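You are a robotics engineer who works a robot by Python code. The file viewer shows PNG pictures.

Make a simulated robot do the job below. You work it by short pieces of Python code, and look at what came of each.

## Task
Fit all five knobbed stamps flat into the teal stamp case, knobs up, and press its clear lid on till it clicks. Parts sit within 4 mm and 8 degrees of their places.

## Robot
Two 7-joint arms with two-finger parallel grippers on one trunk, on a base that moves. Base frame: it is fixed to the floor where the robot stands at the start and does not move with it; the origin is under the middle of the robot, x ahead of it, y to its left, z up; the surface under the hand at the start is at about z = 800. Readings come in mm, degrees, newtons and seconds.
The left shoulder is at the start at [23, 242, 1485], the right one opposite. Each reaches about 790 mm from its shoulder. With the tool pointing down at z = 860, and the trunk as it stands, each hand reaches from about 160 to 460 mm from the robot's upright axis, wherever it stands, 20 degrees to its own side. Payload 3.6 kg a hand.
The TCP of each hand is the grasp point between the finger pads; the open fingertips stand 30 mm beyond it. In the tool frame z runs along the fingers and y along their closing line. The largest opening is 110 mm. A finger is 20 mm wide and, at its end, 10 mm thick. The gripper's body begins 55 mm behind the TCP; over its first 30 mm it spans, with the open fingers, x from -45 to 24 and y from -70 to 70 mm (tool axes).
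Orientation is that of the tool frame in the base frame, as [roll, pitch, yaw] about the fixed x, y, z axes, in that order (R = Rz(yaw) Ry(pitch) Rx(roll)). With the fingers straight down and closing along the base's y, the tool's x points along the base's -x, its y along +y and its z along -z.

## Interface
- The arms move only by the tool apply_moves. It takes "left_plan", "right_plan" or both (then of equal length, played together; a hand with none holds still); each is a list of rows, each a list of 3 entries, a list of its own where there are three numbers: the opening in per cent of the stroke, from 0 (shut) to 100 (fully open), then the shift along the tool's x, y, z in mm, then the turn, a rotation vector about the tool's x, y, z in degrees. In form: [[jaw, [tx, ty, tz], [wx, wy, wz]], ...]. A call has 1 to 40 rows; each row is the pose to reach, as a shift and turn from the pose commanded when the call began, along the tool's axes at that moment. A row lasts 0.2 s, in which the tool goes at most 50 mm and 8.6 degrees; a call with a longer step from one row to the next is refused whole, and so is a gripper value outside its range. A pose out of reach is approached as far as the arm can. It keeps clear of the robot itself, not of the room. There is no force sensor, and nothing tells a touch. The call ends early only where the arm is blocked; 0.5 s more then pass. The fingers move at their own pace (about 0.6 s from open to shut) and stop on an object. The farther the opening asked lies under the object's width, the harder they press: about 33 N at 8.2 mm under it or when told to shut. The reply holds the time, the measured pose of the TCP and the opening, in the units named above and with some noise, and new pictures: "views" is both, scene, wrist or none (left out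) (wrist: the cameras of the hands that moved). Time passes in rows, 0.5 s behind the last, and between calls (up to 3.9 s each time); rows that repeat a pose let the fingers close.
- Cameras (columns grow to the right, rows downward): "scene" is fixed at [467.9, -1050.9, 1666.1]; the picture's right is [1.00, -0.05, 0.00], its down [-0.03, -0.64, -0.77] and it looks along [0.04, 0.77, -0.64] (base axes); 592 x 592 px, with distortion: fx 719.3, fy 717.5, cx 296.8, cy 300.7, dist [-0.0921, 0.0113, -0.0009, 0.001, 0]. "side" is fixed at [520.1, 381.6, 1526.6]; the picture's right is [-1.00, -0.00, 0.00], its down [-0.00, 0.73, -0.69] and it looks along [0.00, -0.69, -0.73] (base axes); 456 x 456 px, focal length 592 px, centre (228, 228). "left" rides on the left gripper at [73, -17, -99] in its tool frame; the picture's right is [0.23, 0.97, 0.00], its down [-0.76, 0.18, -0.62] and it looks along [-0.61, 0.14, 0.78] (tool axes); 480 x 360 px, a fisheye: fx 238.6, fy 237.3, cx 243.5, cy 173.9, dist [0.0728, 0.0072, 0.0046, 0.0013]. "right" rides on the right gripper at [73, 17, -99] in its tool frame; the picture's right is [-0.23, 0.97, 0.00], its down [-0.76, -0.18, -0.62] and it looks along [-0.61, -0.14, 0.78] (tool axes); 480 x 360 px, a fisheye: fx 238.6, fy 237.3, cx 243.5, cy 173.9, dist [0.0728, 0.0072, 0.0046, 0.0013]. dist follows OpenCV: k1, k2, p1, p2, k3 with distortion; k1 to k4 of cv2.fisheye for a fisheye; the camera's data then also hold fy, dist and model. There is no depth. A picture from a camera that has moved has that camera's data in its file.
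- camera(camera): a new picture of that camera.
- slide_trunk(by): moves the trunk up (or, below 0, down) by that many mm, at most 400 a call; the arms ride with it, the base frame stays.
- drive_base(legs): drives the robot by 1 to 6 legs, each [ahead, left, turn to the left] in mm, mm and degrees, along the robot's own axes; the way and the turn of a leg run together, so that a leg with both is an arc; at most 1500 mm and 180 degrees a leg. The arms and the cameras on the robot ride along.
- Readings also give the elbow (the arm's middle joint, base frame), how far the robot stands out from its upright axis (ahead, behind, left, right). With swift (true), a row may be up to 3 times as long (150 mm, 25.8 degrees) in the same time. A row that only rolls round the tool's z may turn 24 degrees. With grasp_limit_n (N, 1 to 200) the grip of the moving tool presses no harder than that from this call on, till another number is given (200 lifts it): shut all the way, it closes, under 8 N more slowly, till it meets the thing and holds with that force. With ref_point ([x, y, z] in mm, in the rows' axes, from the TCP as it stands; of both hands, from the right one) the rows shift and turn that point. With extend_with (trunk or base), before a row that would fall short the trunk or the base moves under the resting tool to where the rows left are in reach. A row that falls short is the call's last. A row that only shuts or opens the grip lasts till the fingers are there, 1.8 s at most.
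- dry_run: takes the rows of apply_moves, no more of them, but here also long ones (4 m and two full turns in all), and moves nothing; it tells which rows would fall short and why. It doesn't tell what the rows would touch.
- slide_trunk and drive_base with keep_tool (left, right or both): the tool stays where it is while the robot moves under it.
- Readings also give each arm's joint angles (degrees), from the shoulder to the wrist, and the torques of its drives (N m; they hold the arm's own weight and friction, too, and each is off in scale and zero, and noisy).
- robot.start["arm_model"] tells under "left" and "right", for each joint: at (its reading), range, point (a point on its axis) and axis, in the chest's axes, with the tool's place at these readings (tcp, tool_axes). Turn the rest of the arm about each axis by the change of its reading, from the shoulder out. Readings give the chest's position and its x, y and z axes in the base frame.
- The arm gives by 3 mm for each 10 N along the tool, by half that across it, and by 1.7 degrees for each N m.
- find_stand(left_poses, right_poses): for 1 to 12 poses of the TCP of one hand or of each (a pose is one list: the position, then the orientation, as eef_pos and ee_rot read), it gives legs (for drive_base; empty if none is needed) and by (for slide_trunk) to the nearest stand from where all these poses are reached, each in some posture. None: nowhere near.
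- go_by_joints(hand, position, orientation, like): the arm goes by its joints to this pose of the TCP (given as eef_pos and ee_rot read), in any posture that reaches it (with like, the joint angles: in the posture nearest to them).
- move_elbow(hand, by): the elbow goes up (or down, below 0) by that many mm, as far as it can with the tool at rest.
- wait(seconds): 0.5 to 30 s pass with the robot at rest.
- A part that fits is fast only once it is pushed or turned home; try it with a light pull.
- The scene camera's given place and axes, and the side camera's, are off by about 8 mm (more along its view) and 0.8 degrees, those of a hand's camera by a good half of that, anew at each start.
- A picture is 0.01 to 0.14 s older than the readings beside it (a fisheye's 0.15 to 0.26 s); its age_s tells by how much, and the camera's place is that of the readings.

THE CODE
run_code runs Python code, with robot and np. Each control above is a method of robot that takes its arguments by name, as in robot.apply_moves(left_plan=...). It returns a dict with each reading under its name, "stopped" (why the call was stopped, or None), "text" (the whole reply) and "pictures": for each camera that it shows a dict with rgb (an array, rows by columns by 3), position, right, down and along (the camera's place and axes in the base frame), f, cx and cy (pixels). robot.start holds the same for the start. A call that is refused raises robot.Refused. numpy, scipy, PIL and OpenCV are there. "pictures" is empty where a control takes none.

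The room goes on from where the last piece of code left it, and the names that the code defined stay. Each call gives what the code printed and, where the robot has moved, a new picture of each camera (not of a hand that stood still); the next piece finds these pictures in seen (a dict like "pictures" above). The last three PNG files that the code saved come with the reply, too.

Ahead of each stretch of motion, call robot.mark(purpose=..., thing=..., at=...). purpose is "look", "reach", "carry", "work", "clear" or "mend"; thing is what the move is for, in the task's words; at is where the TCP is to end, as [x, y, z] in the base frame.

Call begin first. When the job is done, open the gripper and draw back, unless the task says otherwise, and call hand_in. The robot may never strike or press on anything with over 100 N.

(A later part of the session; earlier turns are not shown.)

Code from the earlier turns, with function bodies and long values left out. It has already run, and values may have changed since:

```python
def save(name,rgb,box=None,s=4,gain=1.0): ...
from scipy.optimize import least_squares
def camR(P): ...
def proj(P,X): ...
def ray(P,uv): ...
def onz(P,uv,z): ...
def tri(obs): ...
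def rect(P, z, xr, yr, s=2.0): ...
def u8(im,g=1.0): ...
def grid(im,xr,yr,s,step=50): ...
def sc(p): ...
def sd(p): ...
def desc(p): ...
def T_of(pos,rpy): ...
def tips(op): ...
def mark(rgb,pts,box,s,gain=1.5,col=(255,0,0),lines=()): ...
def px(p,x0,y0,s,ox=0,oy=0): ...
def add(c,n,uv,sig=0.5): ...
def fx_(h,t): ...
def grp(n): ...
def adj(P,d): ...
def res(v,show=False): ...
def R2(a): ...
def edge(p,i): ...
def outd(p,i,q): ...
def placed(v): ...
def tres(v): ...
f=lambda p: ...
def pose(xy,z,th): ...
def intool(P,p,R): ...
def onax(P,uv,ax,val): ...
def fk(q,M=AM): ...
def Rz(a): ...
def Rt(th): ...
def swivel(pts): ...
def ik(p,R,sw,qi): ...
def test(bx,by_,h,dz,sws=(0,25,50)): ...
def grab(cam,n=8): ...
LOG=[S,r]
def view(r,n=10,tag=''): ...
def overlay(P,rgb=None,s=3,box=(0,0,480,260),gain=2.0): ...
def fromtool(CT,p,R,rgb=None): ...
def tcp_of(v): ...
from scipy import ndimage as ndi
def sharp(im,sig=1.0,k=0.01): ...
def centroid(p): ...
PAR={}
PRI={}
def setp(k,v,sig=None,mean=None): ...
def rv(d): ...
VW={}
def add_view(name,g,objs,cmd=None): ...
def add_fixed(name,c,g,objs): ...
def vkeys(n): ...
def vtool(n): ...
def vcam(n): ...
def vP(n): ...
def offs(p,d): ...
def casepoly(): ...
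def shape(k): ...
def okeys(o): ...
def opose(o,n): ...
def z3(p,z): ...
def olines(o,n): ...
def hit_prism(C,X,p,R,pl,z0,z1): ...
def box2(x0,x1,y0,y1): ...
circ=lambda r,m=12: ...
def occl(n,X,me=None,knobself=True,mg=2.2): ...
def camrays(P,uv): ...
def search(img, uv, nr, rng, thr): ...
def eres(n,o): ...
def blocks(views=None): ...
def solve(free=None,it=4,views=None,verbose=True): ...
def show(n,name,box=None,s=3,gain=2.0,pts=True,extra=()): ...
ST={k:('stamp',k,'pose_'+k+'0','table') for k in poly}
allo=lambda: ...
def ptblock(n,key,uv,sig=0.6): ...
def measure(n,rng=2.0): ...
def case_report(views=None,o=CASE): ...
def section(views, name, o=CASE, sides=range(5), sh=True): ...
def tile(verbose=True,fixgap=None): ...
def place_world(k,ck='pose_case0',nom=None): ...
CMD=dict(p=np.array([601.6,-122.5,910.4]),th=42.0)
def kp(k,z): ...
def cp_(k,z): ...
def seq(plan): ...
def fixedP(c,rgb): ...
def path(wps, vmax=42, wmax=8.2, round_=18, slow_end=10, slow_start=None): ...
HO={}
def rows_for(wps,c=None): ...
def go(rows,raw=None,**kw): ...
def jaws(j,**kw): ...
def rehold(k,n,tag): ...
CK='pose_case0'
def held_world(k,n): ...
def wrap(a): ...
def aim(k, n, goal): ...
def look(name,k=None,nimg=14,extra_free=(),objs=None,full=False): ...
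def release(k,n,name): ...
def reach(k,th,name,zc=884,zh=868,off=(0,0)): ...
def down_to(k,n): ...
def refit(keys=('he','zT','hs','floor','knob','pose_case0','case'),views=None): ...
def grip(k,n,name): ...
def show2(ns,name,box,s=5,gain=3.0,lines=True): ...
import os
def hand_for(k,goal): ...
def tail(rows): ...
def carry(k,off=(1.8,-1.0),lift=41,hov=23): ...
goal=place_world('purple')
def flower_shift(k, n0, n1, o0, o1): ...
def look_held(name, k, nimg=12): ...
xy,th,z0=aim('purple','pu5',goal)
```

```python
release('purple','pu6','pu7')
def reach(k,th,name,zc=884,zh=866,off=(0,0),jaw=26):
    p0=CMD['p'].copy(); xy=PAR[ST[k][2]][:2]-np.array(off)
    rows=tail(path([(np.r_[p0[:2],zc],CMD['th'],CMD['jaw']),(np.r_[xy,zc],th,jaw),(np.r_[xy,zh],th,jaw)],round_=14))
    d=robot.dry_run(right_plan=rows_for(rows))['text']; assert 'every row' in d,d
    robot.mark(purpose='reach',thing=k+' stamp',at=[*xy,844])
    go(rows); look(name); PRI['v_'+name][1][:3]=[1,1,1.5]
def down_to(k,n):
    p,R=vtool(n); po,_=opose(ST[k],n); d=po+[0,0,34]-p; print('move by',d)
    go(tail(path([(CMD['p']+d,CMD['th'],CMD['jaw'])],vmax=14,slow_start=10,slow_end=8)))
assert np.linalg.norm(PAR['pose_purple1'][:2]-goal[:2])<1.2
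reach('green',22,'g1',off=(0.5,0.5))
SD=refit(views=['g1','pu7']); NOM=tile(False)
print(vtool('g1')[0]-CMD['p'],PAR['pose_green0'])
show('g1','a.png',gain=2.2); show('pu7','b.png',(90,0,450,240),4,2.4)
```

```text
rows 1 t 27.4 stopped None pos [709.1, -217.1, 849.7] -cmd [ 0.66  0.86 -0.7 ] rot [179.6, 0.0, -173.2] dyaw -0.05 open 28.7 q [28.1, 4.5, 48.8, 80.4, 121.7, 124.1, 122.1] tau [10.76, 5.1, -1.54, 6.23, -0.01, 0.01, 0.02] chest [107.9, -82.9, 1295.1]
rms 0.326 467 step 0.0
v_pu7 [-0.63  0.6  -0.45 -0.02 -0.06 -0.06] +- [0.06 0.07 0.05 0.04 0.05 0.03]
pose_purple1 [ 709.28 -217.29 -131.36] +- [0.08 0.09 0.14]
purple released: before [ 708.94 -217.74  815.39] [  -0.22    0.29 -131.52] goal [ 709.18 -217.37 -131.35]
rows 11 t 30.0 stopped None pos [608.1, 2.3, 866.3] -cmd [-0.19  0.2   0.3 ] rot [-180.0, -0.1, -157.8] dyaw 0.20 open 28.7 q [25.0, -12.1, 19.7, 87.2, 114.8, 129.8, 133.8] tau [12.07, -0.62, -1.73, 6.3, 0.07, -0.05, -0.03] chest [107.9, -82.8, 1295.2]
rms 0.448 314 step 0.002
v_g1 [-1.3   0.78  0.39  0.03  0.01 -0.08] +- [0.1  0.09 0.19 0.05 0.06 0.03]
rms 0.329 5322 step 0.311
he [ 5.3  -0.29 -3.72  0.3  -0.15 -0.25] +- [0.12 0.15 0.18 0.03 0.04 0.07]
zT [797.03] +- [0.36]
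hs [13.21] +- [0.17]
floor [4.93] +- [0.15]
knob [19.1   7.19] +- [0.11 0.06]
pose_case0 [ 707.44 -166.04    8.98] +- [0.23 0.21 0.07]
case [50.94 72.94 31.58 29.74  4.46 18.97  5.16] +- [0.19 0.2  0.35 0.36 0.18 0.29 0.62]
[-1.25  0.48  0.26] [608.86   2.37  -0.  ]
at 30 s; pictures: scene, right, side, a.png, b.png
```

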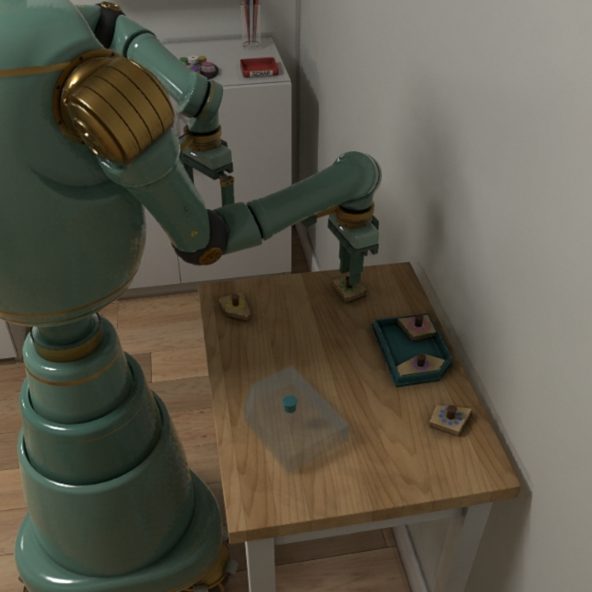

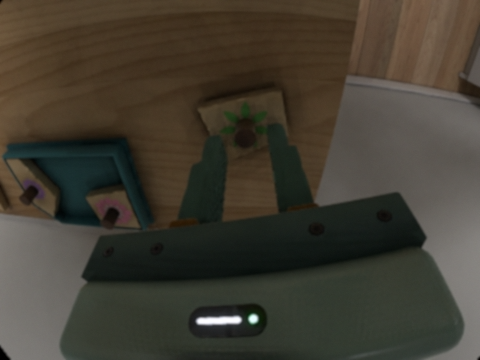

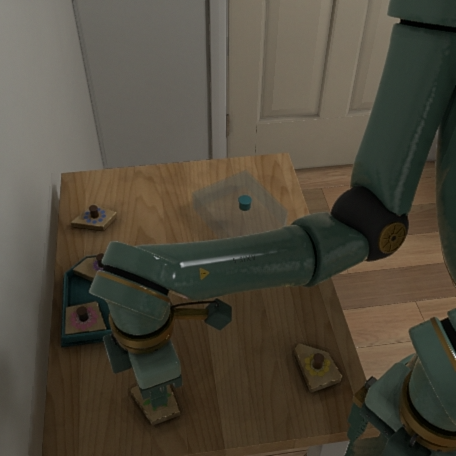

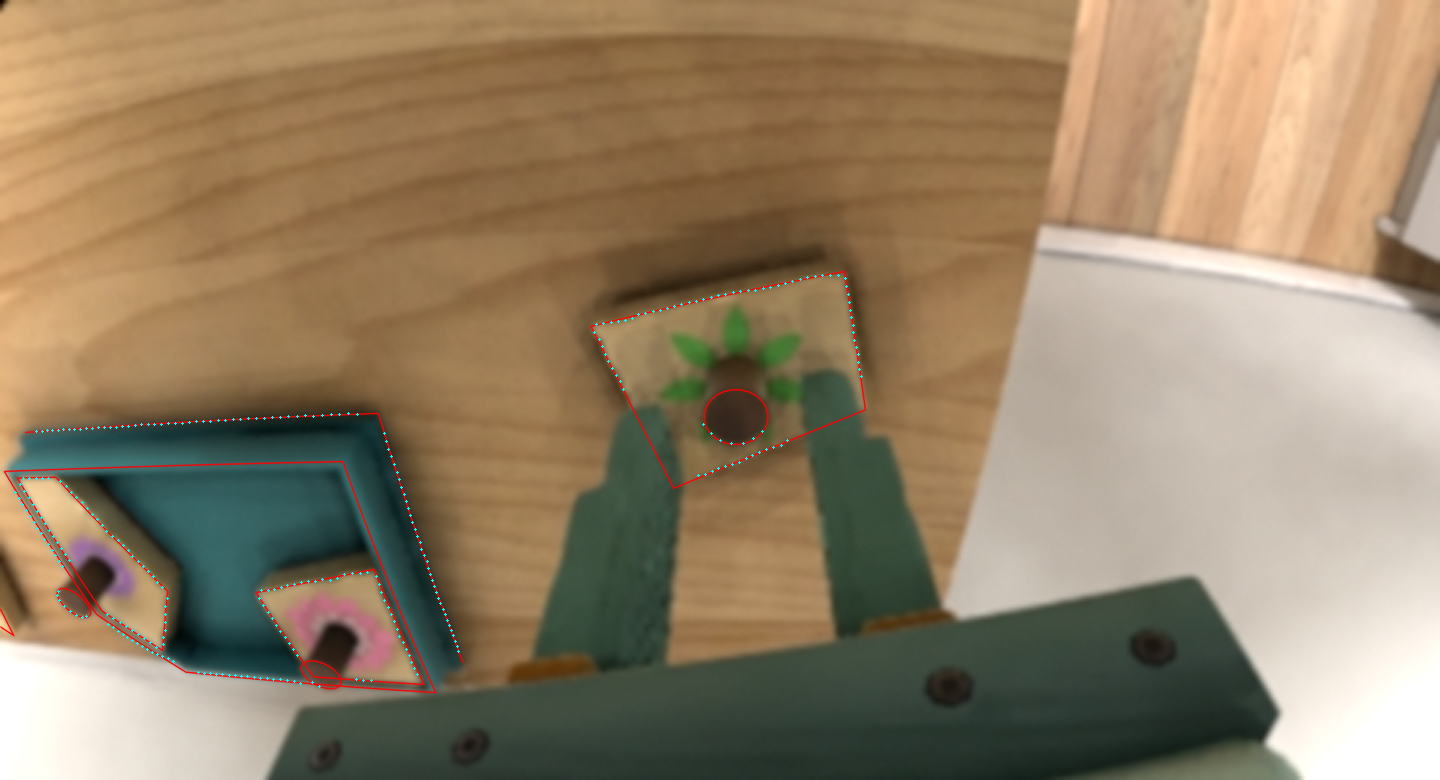

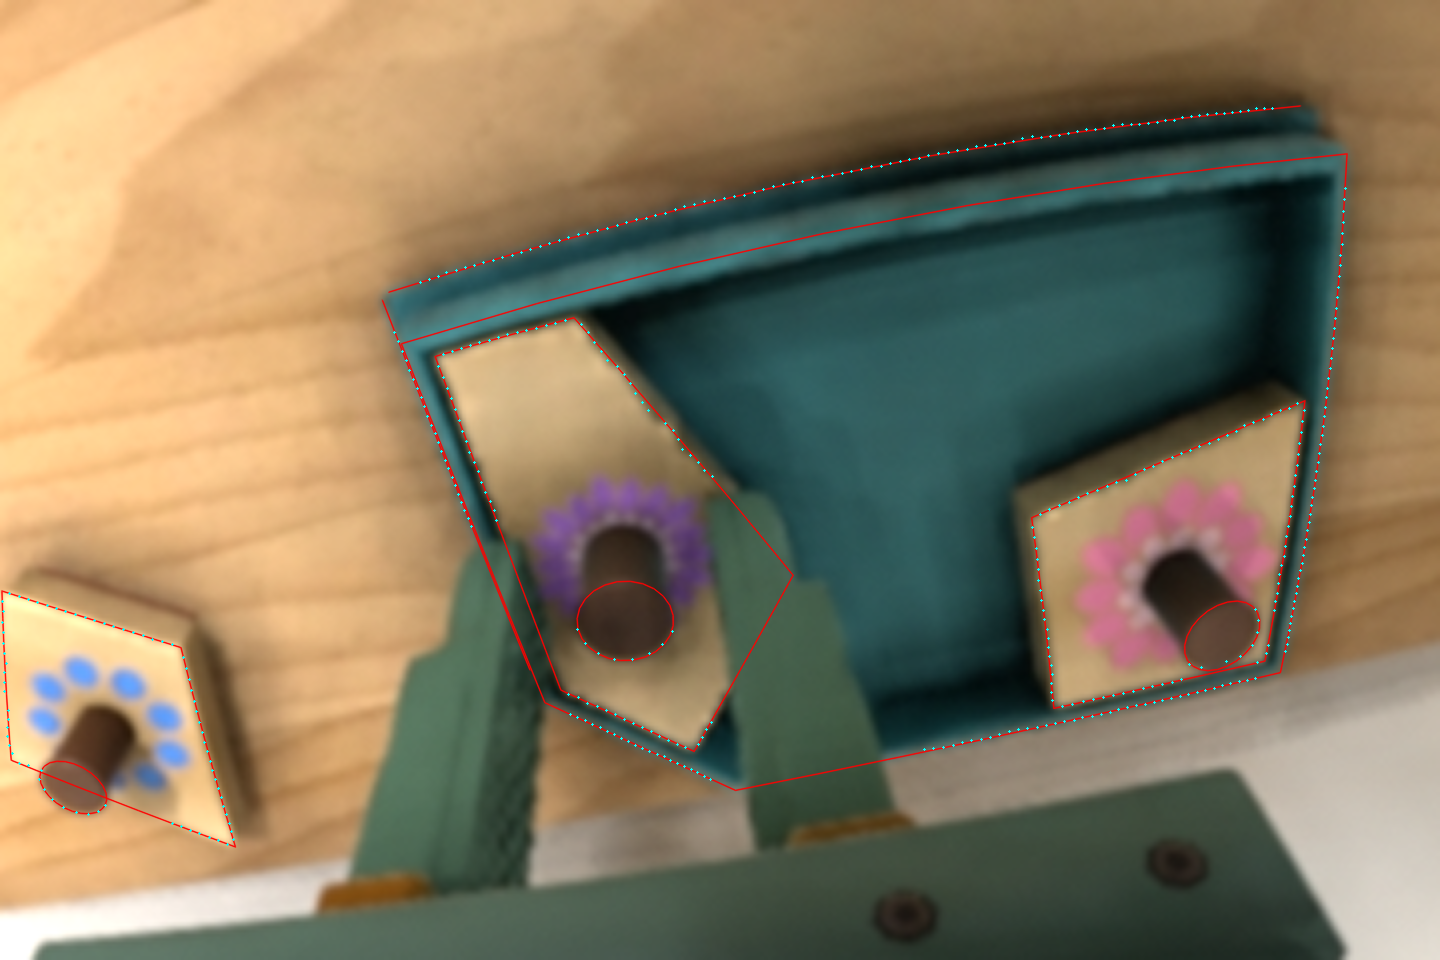

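```python
down_to('green','g1'); look('g2',nimg=8); PRI['v_g2'][1][:3]=[1,1,1.5]
r=grip('green','g2','g3')
show('g3','b.png',(100,20,400,240),4,2.4)
assert not r['stopped'] and 12.5<r['right_opening']<14.8
r=carry('green',off=(-0.3,0.3),lift=41,hov=23)
look('g4','green',nimg=16); PRI['v_g4'][1][:3]=[1,1,1.5]
SD=refit(views=['g2','g3','g4']); NOM=tile()
flower_shift('green','g3','g4',('stamp','green','held_green_g3','hand'),HO['green'])
goal=place_world('green'); xy,th,z0=aim('green','g4',goal); print(xy,th,z0); case_report(['g4'])
for k in ['pink','purple']: print(k,PAR[ST[k][2]]-place_world(k))
show('g4','a.png',(60,0,420,240),4,2.4)
```

```text
move by [  1.82  -0.21 -22.02]
rows 4 t 31.2 stopped None pos [610.9, 1.4, 843.7] -cmd [ 0.79 -0.49 -0.28] rot [-180.0, -0.1, -157.8] dyaw 0.20 open 28.7 q [25.1, -12.6, 21.8, 83.4, 118.4, 122.7, 137.5] tau [12.39, -1.36, -1.86, 6.41, 0.09, -0.06, 0.01] chest [107.8, -82.8, 1295.2]
rms 0.423 249 step 0.002
v_g2 [-0.25  0.53  1.1  -0.03  0.03 -0.05] +- [0.1  0.08 0.18 0.05 0.06 0.03]
knob in hand [ -1.52   1.15 -34.61] [  0.13  -0.11 -22.07]
rows 1 t 32.4 stopped None pos [613.3, 2.2, 844.0] -cmd [3.19 0.31 0.02] rot [179.9, -0.1, -157.9] dyaw 0.10 open 13.8 q [25.3, -12.6, 22.0, 83.2, 118.6, 122.5, 137.5] tau [12.92, -0.52, -1.94, 5.84, 0.11, -0.12, 0.05] chest [107.6, -82.8, 1295.2]
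rms 0.364 248 step 0.003
v_g3 [-1.24 -0.84  0.41 -0.04  0.02 -0.08] +- [0.23 0.17 0.28 0.05 0.06 0.06]
held_green_g3 [ -0.77  -0.23 -34.45 -22.19  -0.52   0.16] +- [0.16 0.07 0.27 0.3  0.71 0.75]
[ 676.15 -131.53  -13.32] [ 677.17 -131.49] 8.871781637944196
rows 9 t 34.4 stopped None pos [679.2, -132.6, 867.7] -cmd [ 2.03 -1.11  0.72] rot [179.6, 0.0, -170.8] dyaw 0.33 open 13.8 q [24.8, 0.5, 33.5, 87.4, 120.1, 132.7, 129.1] tau [11.28, 2.89, -1.1, 6.48, -0.02, 0.07, 0.04] chest [108.1, -82.5, 1293.9]
rms 0.332 366 step 0.001
v_g4 [-0.61  0.96  0.17 -0.09  0.01  0.02] +- [0.09 0.08 0.12 0.05 0.06 0.04]
held_green_g4 [ -1.16  -0.28 -33.92 -22.16  -0.38  -0.09] +- [0.18 0.08 0.27 0.29 0.71 0.78]
rms 0.332 6184 step 0.258
he [ 5.27 -0.11 -3.64  0.33 -0.15 -0.18] +- [0.11 0.14 0.18 0.03 0.03 0.06]
zT [796.85] +- [0.32]
hs [13.15] +- [0.15]
floor [5.12] +- [0.13]
knob [19.09  7.19] +- [0.1  0.06]
pose_case0 [ 707.61 -166.14    8.92] +- [0.22 0.2  0.07]
case [50.66 72.71 31.17 29.66  4.75 19.29  4.97] +- [0.16 0.17 0.3  0.31 0.16 0.24 0.56]
wall inset 3.25+-0.11 gap 0.44+-0.18 rms 0.10
[-0.13  0.16 -0.06 -0.15 -0.13 -0.07 -0.26  0.21  0.01 -0.05  0.11  0.16  0.03 -0.03 -0.09 -0.04  0.14  0.12  0.   -0.03  0.09 -0.04 -0.05  0.09
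  0.09 -0.05 -0.05  0.1  -0.06 -0.14 -0.14 -0.06  0.06 -0.01 -0.01  0.06  0.04 -0.03 -0.03  0.03  0.03  0.02  0.02  0.03]
yellow [ 27.24  -9.41 -14.64]
green [-25.44  38.98 -22.24]
pink [ 21.49  45.8  105.26]
purple [  -6.14  -51.37 -140.18]
blue [ -24.04  -13.26 -145.66]
flower shift [-0.   -0.01  0.01] n 826 -> held [ -0.72  -0.22 -34.54 -22.21  -0.47   0.23] edges say [ -1.11  -0.26 -34.   -22.19  -0.32  -0.04]
green at [ 677.09 -132.05  833.41] tilt [-0.09  0.01] err [ 0.66 -0.48] ang err 0.33 bottom over table 23.4 tcp-cmd [ 1.04 -0.26  0.43]
[ 676.51 -131.01] 8.542166220913742 843.5669908182474
g4 {0: 0.03, 1: 0.15, 2: 0.18, 8: 0.05, 14: 0.01}
pink [-0.03 -0.54  0.02]
purple [-0.11  0.27 -0.07]
at 34 s; pictures: scene, right, side, b.png, a.png
```

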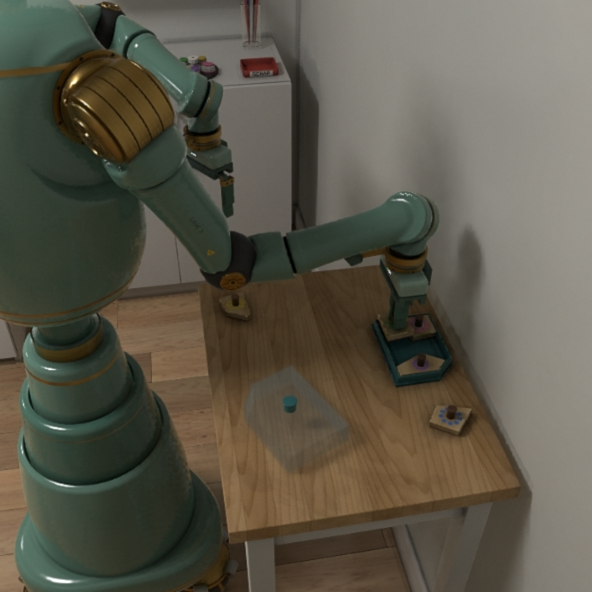

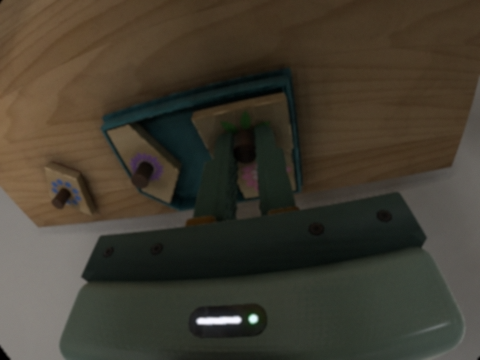

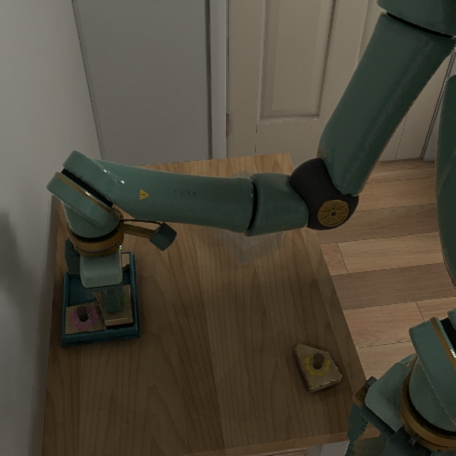

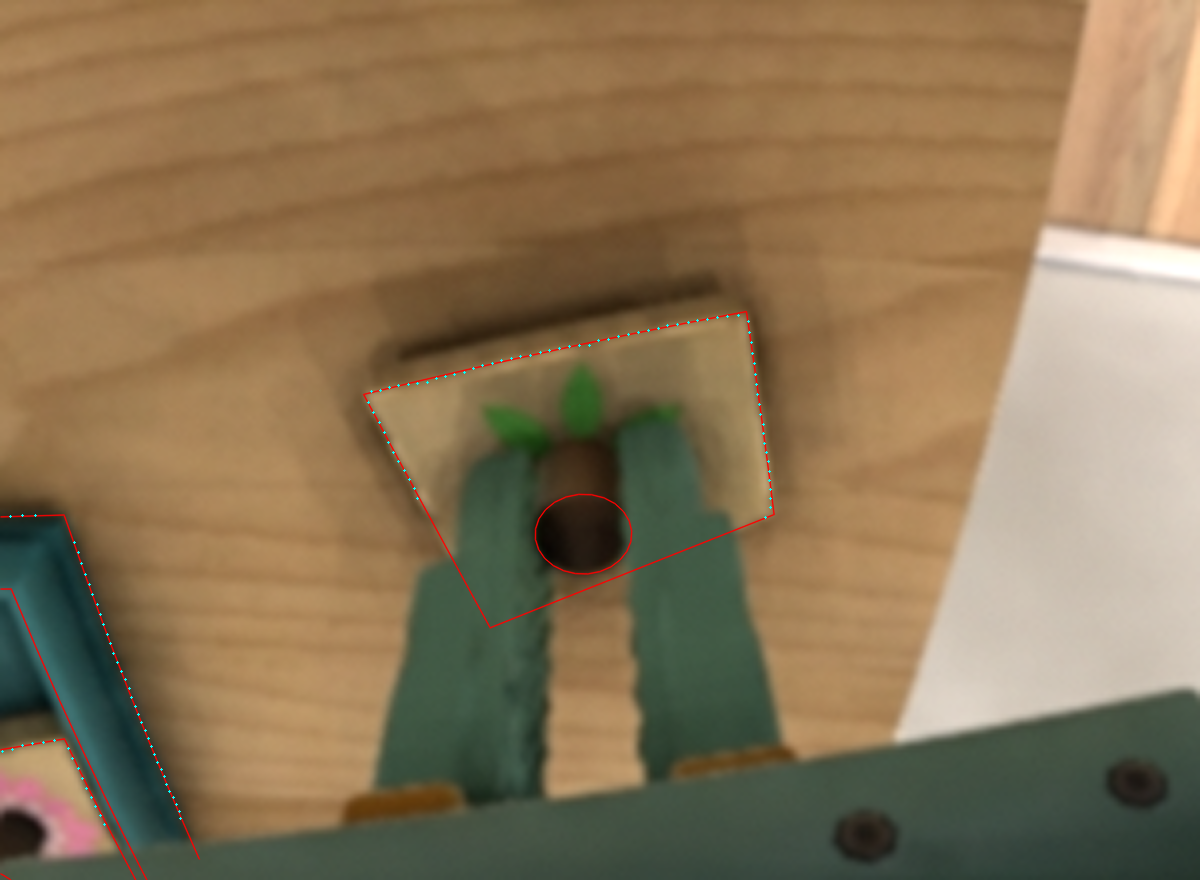

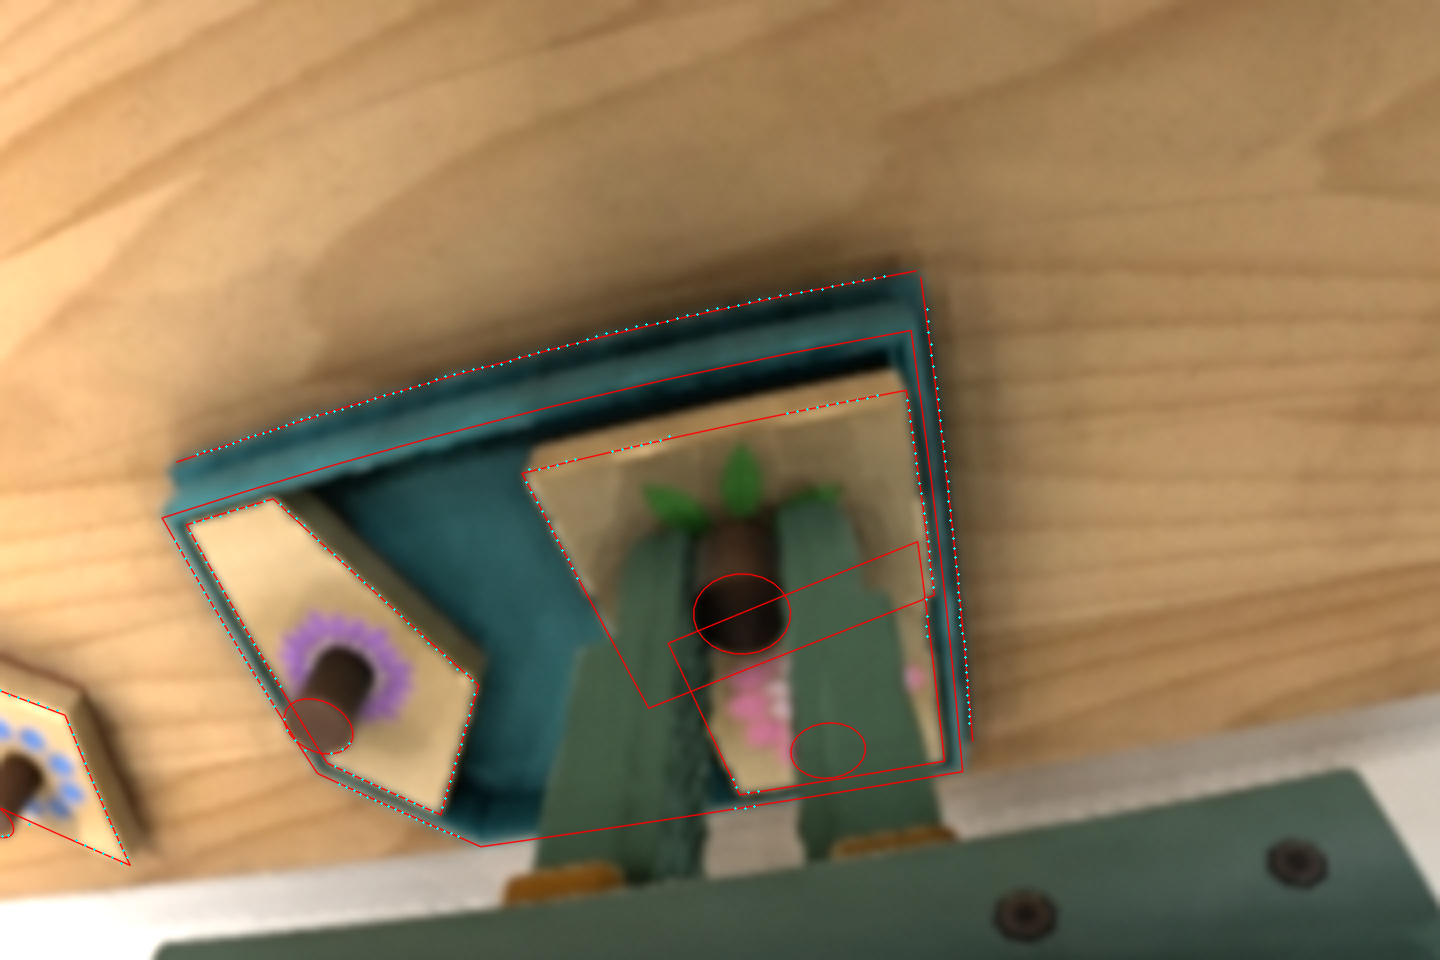

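```python
def insert(k,n0,pre,tol=0.9,goal=None):
    goal=place_world(k,CK) if goal is None else goal
    xy,th,z0=aim(k,n0,goal)
    r=go(tail(path([(np.r_[xy,z0+16.5],th,0)],vmax=10))); look_held(pre+'a',k)
    p,e=held_world(k,pre+'a'); xy,th,z1=aim(k,pre+'a',goal)
    if r['stopped'] or np.linalg.norm(p[:2]-goal[:2])>tol or abs(wrap(e[2]-goal[2]))>1.0: print('not true; holding here'); return pre+'a'
    xy=CMD['p'][:2]+.7*(xy-CMD['p'][:2])
    r=go(tail(path([(np.r_[xy,(z0+z1)/2+5.4],th,0)],vmax=8,slow_start=6,slow_end=5))); look_held(pre+'b',k)
    aim(k,pre+'b',goal); return pre+'b'
n=insert('green','g4','g5'); case_report([n])
show(n,'a.png',(60,0,420,240),4,2.4)
```

```text
green at [ 677.09 -132.05  833.41] tilt [-0.09  0.01] err [ 0.66 -0.48] ang err 0.33 bottom over table 23.4 tcp-cmd [ 1.04 -0.26  0.43]
rows 2 t 35.0 stopped None pos [676.8, -132.1, 859.9] -cmd [ 0.29 -1.09 -0.17] rot [179.7, -0.1, -171.3] dyaw 0.16 open 13.8 q [24.8, -0.3, 34.3, 86.6, 120.8, 130.4, 130.6] tau [11.34, 2.82, -1.06, 6.22, 0.08, -0.05, 0.07] chest [108.2, -82.4, 1293.9]
rms 0.329 372 step 0.002
[-0.34  1.11  1.24 -0.01  0.01  0.01] [ -1.16  -0.24 -33.95 -22.16  -0.27  -0.1 ] was [ -1.11  -0.26 -34.   -22.19  -0.32  -0.04]
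green at [ 675.82 -131.2   826.86] tilt [-0.05 -0.01] err [-0.61  0.37] ang err -0.19 bottom over table 16.9 tcp-cmd [0.51 0.11 0.74]
rows 3 t 35.6 stopped None pos [678.5, -131.2, 849.0] -cmd [1.57 0.07 0.21] rot [179.7, -0.1, -171.3] dyaw -0.03 open 13.8 q [25.2, -1.0, 35.6, 84.7, 122.1, 126.7, 132.3] tau [11.29, 2.78, -1.55, 6.53, 0.08, -0.06, 0.05] chest [108.2, -82.5, 1293.9]
rms 0.317 392 step 0.001
[-0.57  0.34  2.21 -0.01  0.02 -0.  ] [ -1.01  -0.25 -33.99 -21.92  -0.2    0.09] was [ -1.16  -0.24 -33.95 -22.16  -0.27  -0.1 ]
green at [ 676.12 -131.26  817.  ] tilt [-0.04  0.23] err [-0.31  0.31] ang err 0.04 bottom over table 7.0 tcp-cmd [0.26 0.28 2.21]
g5b {0: -0.05, 1: 0.11, 8: -0.06, 14: 0.0}
at 36 s; pictures: scene, right, side, a.png
```

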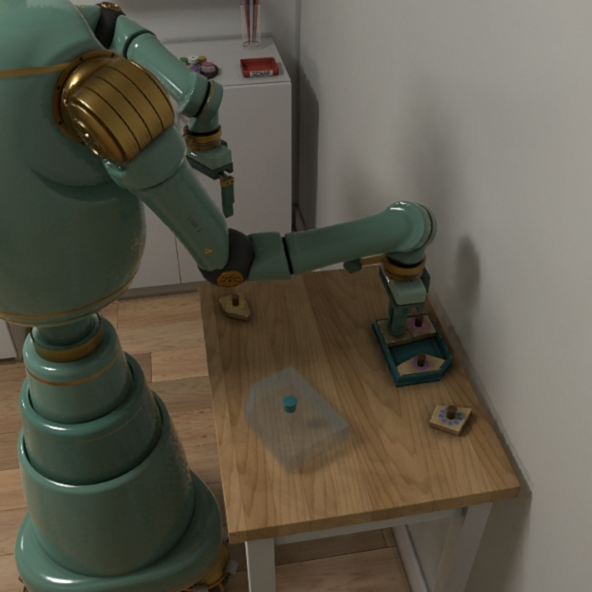

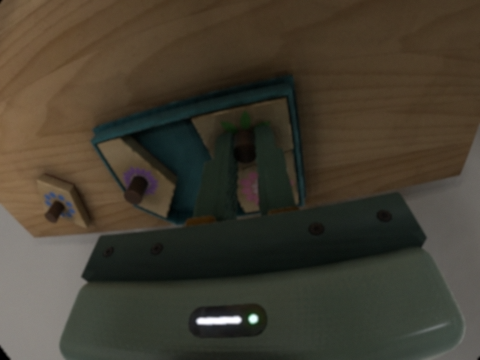

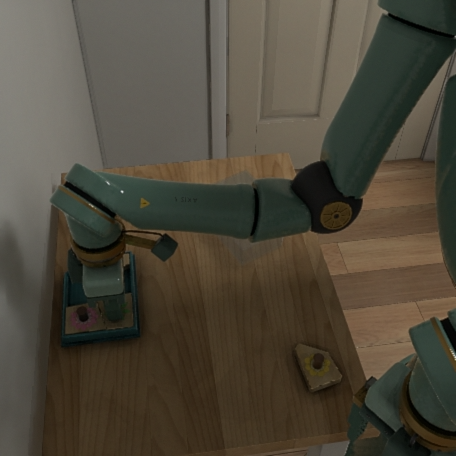

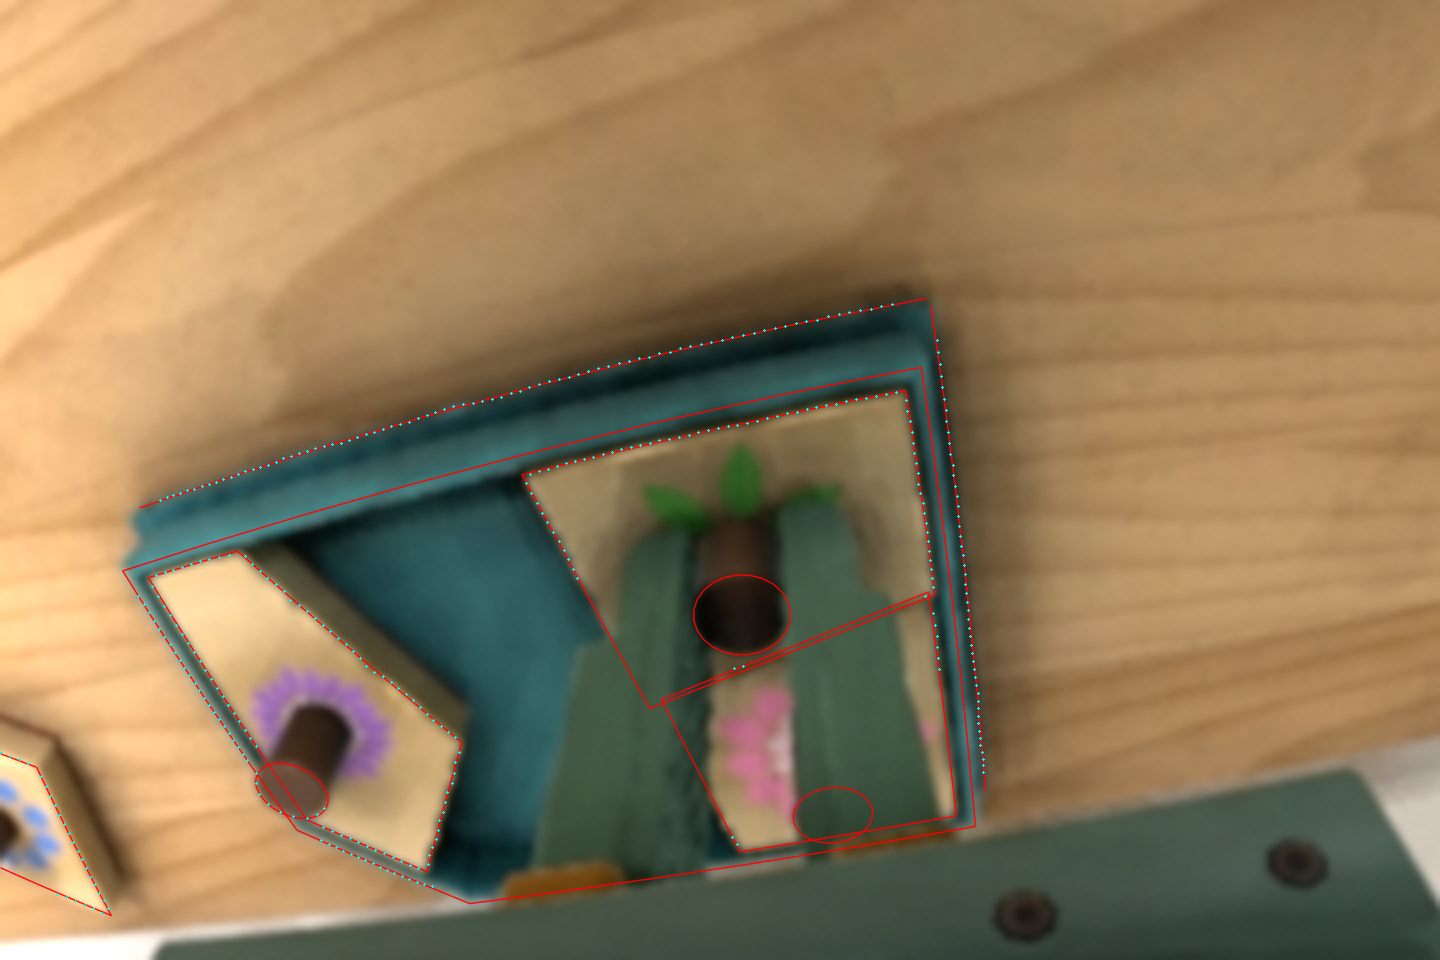

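```python
look_held('g5c','green'); aim('green','g5c',goal)
print(VW['g5c']['P']['position'],VW['g5b']['P']['position'])
p,e=held_world('green','g5c')
if p[2]-PAR['hs'][0]-PAR['zT'][0]<7.3 and abs(LOG[-1]['right_eef_pos'][2]-CMD['p'][2])<1:
    release('green','g5c','g6'); show('g6','a.png',(60,0,420,240),4,2.4)
```

```text
rms 0.319 391 step 0.001
[-0.58  0.34  2.21 -0.01  0.02 -0.  ] [ -1.    -0.26 -34.06 -21.88  -0.12   0.22] was [ -1.01  -0.25 -33.99 -21.92  -0.2    0.09]
green at [ 676.13 -131.27  816.93] tilt [-0.02  0.39] err [-0.3  0.3] ang err 0.09 bottom over table 6.9 tcp-cmd [0.25 0.28 2.2 ]
[ 602.9 -125.7  947.8] [ 602.9 -125.7  947.8]
rows 1 t 36.2 stopped None pos [678.7, -130.8, 848.7] -cmd [ 1.77  0.47 -0.09] rot [179.8, -0.1, -171.3] dyaw -0.03 open 28.7 q [25.3, -1.0, 35.6, 84.5, 122.1, 126.6, 132.4] tau [11.31, 3.75, -1.24, 6.25, 0.02, -0.12, 0.03] chest [108.1, -82.4, 1293.9]
rms 0.411 356 step 0.029
v_g6 [-0.69  0.78  0.66 -0.03  0.02  0.01] +- [0.08 0.08 0.12 0.04 0.06 0.04]
pose_green1 [ 676.43 -130.96  -13.22] +- [0.09 0.12 0.21]
green released: before [ 676.13 -131.27  816.93] [ -0.02   0.39 -13.23] goal [ 676.43 -131.57  -13.32]
at 36 s; pictures: scene, right, side, a.png
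```

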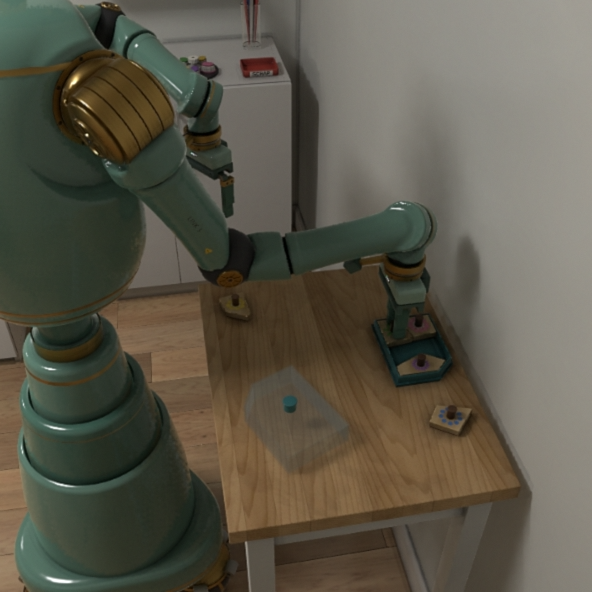

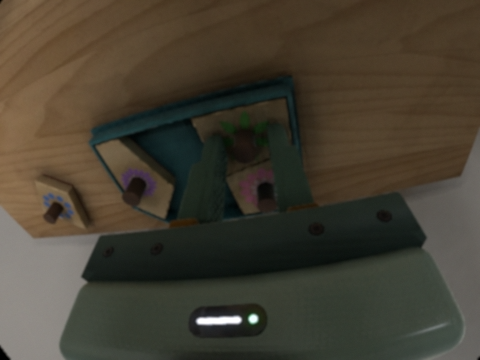

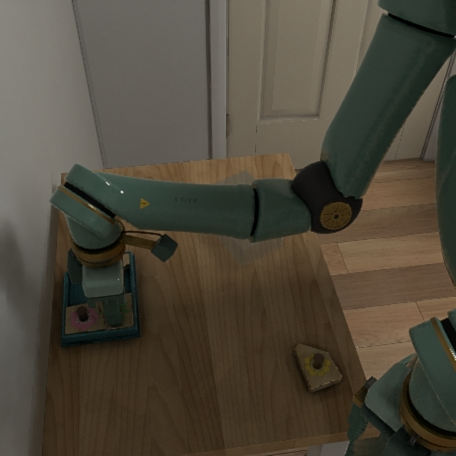

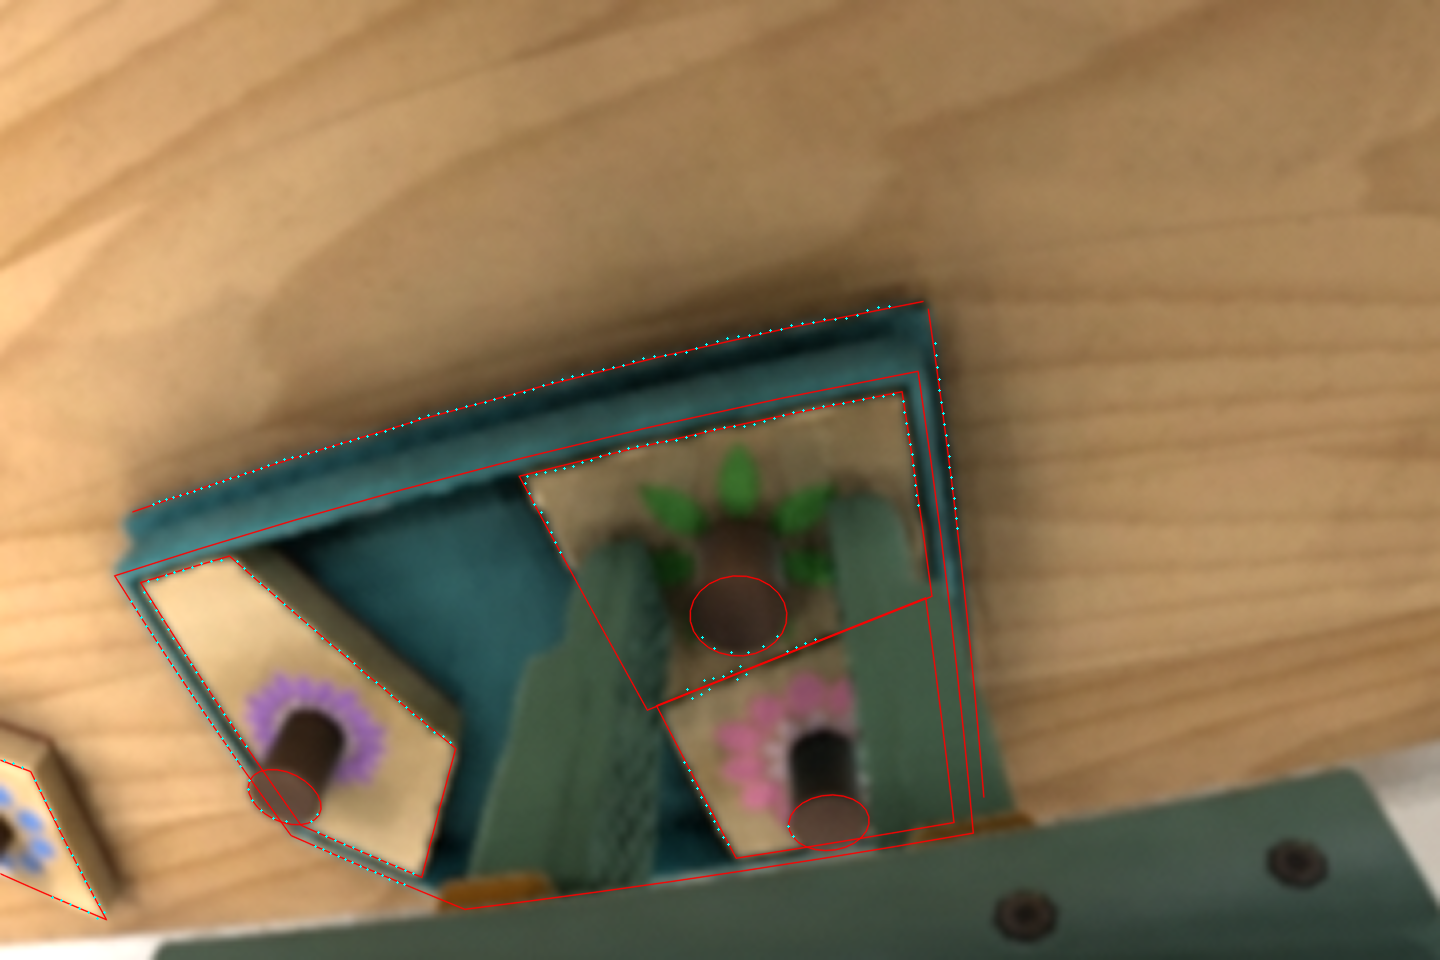

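```python
def tail(rows):
    a=rows[-2] if len(rows)>1 else (CMD['jaw'],CMD['p'],CMD['th']); b=rows[-1]
    return rows[:-1]+[(b[0],a[1]+(b[1]-a[1])*f,a[2]+(b[2]-a[2])*f) for f in (.88,.985)]+[b]
reach('yellow',26,'y1',off=(0,0))
SD=refit(views=['y1','g6']); NOM=tile(False)
print(vtool('y1')[0]-CMD['p'],PAR['pose_yellow0'],desc(shape('yellow')))
show('y1','a.png',gain=2.2)
```

```text
rows 14 t 39.1 stopped None pos [395.2, -47.1, 866.3] -cmd [ 0.76 -2.65  0.3 ] rot [179.9, 0.1, -154.1] dyaw -0.10 open 28.8 q [-11.6, -2.6, -14.4, 124.4, 118.1, 141.6, 151.8] tau [3.06, -2.8, -0.3, 6.41, 0.09, -0.02, 0.01] chest [107.7, -81.3, 1294.5]
rms 0.545 79 step 0.046
v_y1 [-0.89  1.46  0.15 -0.   -0.01 -0.  ] +- [0.14 0.11 0.33 0.07 0.07 0.06]
rms 0.335 7773 step 0.137
he [ 5.27 -0.07 -3.63  0.34 -0.15 -0.17] +- [0.11 0.13 0.16 0.03 0.03 0.06]
zT [796.63] +- [0.28]
hs [13.21] +- [0.15]
floor [5.18] +- [0.11]
knob [19.1   7.16] +- [0.09 0.05]
pose_case0 [ 707.69 -166.26    8.92] +- [0.2  0.18 0.06]
case [50.61 72.64 31.04 29.57  4.75 19.46  5.26] +- [0.15 0.15 0.24 0.26 0.14 0.22 0.51]
[ 0.33 -0.64  0.27] [394.37 -44.46   0.  ] ('L', [42.0, 41.9, 10.6, 64.6, 47.2], 'ang', [90.4, 131.3, 105.9, 128.9, 83.5], 'dir', [-69.3, -20.6, 53.6, 104.7, -158.9], 'A', 2575)
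at 39 s; pictures: scene, right, side, a.png
```

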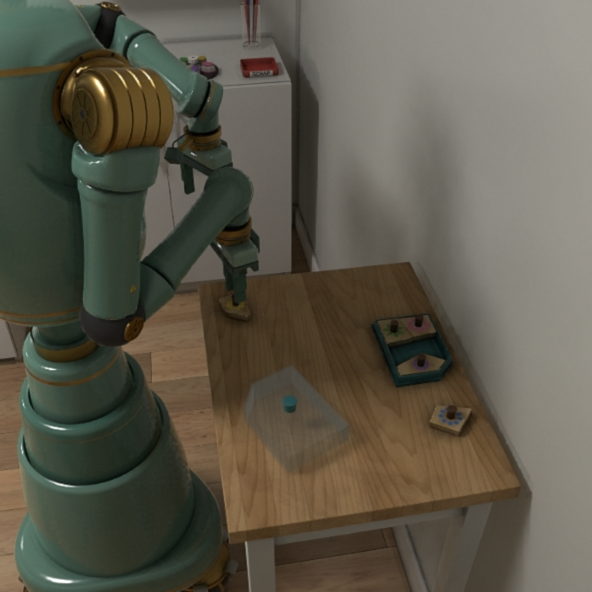

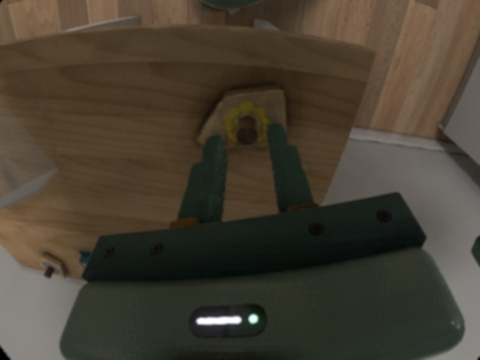

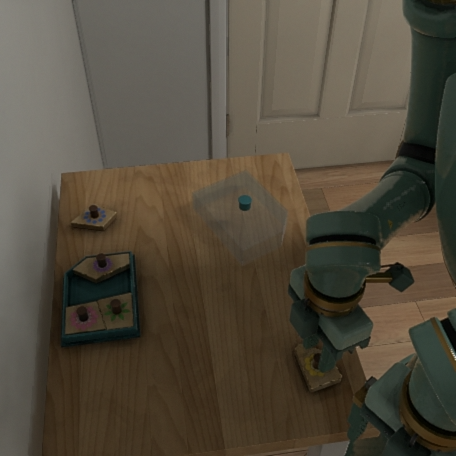

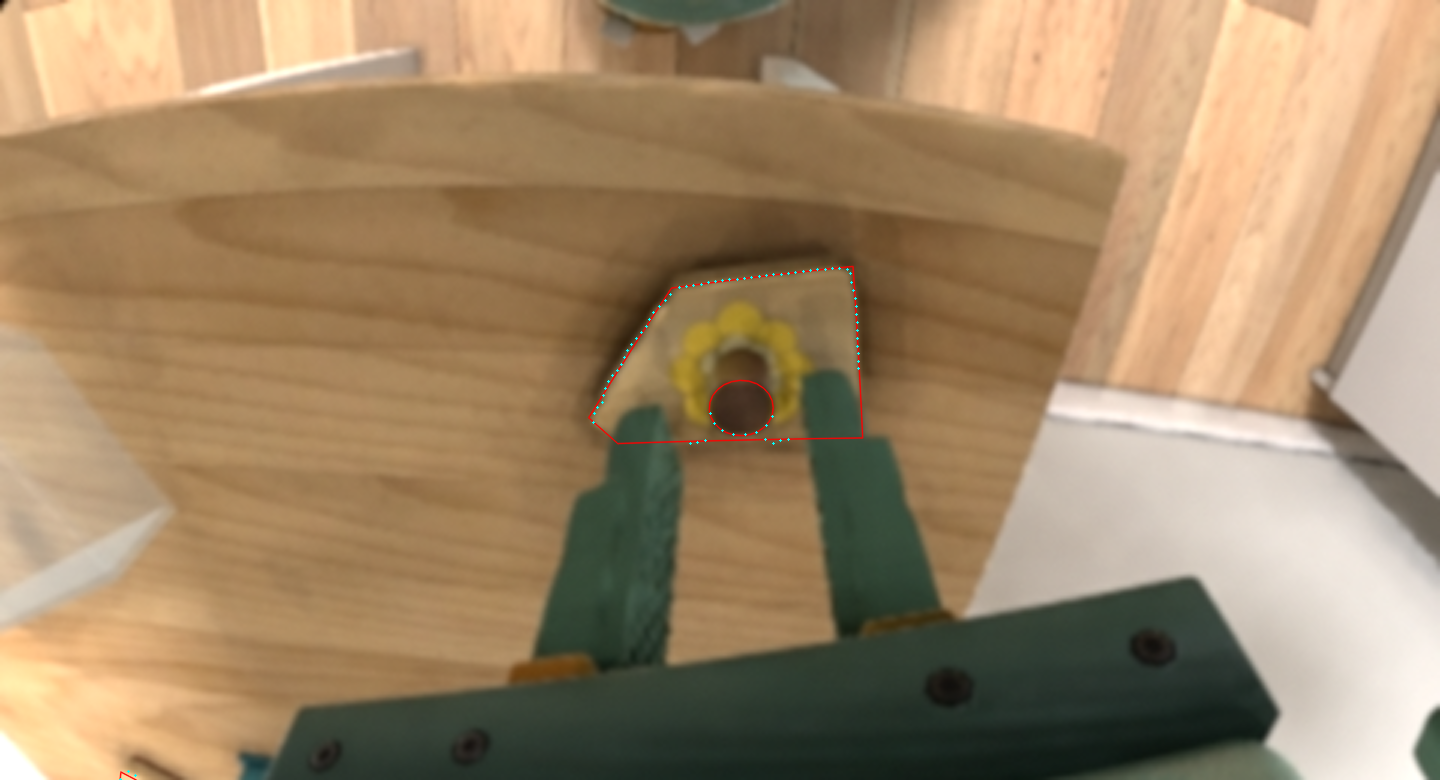

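```python
def tail1(rows):
    a=rows[-2] if len(rows)>1 else (CMD['jaw'],CMD['p'],CMD['th']); b=rows[-1]
    return rows[:-1]+[(b[0],a[1]+(b[1]-a[1])*.9,a[2]+(b[2]-a[2])*.9),b]
down_to('yellow','y1'); look('y2',nimg=8); PRI['v_y2'][1][:3]=[1,1,1.5]
r=grip('yellow','y2','y3')
show('y3','b.png',(100,20,400,240),4,2.4)
assert not r['stopped'] and 12.5<r['right_opening']<14.8
r=carry('yellow',off=(0.8,0),lift=47,hov=23)
look('y4','yellow',nimg=16); PRI['v_y4'][1][:3]=[1,1,1.5]
SD=refit(views=['y2','y3','y4']); NOM=tile()
flower_shift('yellow','y3','y4',('stamp','yellow','held_yellow_y3','hand'),HO['yellow'])
goal=place_world('yellow'); xy,th,z0=aim('yellow','y4',goal); print(xy,th,z0); case_report(['y4'])
for k in ['pink','purple','green']: print(k,PAR[ST[k][2]]-place_world(k))
show('y4','a.png',(60,0,420,240),4,2.4)
```

```text
move by [ -0.4    0.63 -22.43]
rows 5 t 40.2 stopped None pos [395.8, -44.1, 843.8] -cmd [ 1.76 -0.28  0.23] rot [179.9, 0.2, -154.1] dyaw -0.10 open 28.7 q [-12.3, -2.3, -14.1, 120.7, 124.6, 133.0, 158.3] tau [2.64, -2.85, -0.48, 6.31, 0.18, 0.02, 0.03] chest [108.1, -83.5, 1294.7]
rms 0.447 62 step 0.001
v_y2 [-0.08 -0.28 -0.35 -0.04 -0.04  0.02] +- [0.13 0.09 0.29 0.06 0.06 0.06]
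knob in hand [ -0.48   0.35 -33.64] [ -0.09   0.16 -25.88]
rows 1 t 41.2 stopped None pos [395.8, -43.8, 844.0] -cmd [1.76 0.02 0.43] rot [179.9, 0.1, -154.1] dyaw -0.10 open 13.9 q [-12.2, -2.3, -14.1, 120.6, 124.6, 133.3, 158.2] tau [3.7, -2.2, -0.4, 6.05, 0.08, -0.06, 0.01] chest [107.9, -83.6, 1294.7]
rms 0.43 74 step 0.004
v_y3 [ 0.11  0.01  0.3  -0.02 -0.03  0.01] +- [0.53 0.52 0.46 0.07 0.06 0.07]
held_yellow_y3 [ -0.35  -0.13 -33.67 -26.07  -0.37  -0.2 ] +- [0.16 0.08 0.31 0.28 0.55 0.82]
[ 735.73 -171.05   -5.8 ] [ 735.21 -170.81] 20.27609151285725
rows 16 t 44.6 stopped None pos [736.6, -170.9, 867.0] -cmd [ 1.39 -0.09  0.43] rot [179.8, 0.2, -159.5] dyaw 0.22 open 13.9 q [27.7, 14.4, 28.9, 73.2, 136.4, 125.3, 125.4] tau [12.75, 6.25, 0.54, 6.45, 0.04, -0.05, 0.07] chest [107.3, -82.4, 1295.1]
rms 0.487 642 step 0.075
v_y4 [-1.05  0.6  -0.05 -0.01 -0.    0.01] +- [0.06 0.06 0.05 0.03 0.05 0.02]
held_yellow_y4 [ -1.35  -0.52 -32.59 -26.14   1.08   1.15] +- [0.17 0.08 0.34 0.3  0.59 0.85]
rms 0.347 8555 step 0.132
he [ 5.24 -0.02 -3.56  0.36 -0.14 -0.17] +- [0.11 0.12 0.16 0.03 0.03 0.06]
zT [796.51] +- [0.27]
hs [13.1] +- [0.14]
floor [5.11] +- [0.1]
knob [19.09  7.19] +- [0.08 0.05]
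pose_case0 [ 707.84 -166.3     8.91] +- [0.2  0.17 0.06]
case [50.87 72.92 31.35 29.71  4.63 19.09  4.74] +- [0.11 0.11 0.21 0.23 0.12 0.17 0.47]
wall inset 3.53+-0.10 gap 0.27+-0.15 rms 0.08
[-0.05  0.17 -0.08 -0.09 -0.01  0.07 -0.17  0.08  0.02  0.14  0.06 -0.12  0.12 -0.01 -0.04 -0.08  0.   -0.06 -0.05  0.04 -0.08 -0.04 -0.04 -0.08
  0.08 -0.17 -0.17  0.09  0.03  0.    0.    0.02  0.02  0.08  0.08  0.02  0.05 -0.07 -0.07  0.04  0.04  0.06  0.06  0.04]
yellow [ 27.12  -9.12 -14.72]
green [-25.32  38.96 -22.28]
pink [ 21.28  45.78 105.44]
purple [  -6.29  -51.38 -140.16]
blue [ -23.97  -13.19 -145.7 ]
flower shift [ 0. -0.  0.] n 771 -> held [ -0.03  -0.18 -34.1  -26.09  -0.67  -0.41] edges say [ -1.08  -0.57 -32.9  -26.12   0.92   0.97]
yellow at [ 734.76 -171.76  833.37] tilt [0.64 1.08] err [-1.29 -0.65] ang err 0.19 bottom over table 23.8 tcp-cmd [ 0.24 -0.17 -0.29]
[ 736.5  -170.16] 20.089377550750896 842.8127709556892
y4 {0: 0.05, 1: -0.08, 2: 0.21, 3: 0.04, 9: 0.11}
pink [ 0.2  -0.42 -0.17]
purple [ 0.01  0.22 -0.02]
green [-0.44  0.55 -0.18]
at 45 s; pictures: scene, right, side, b.png, a.png
```

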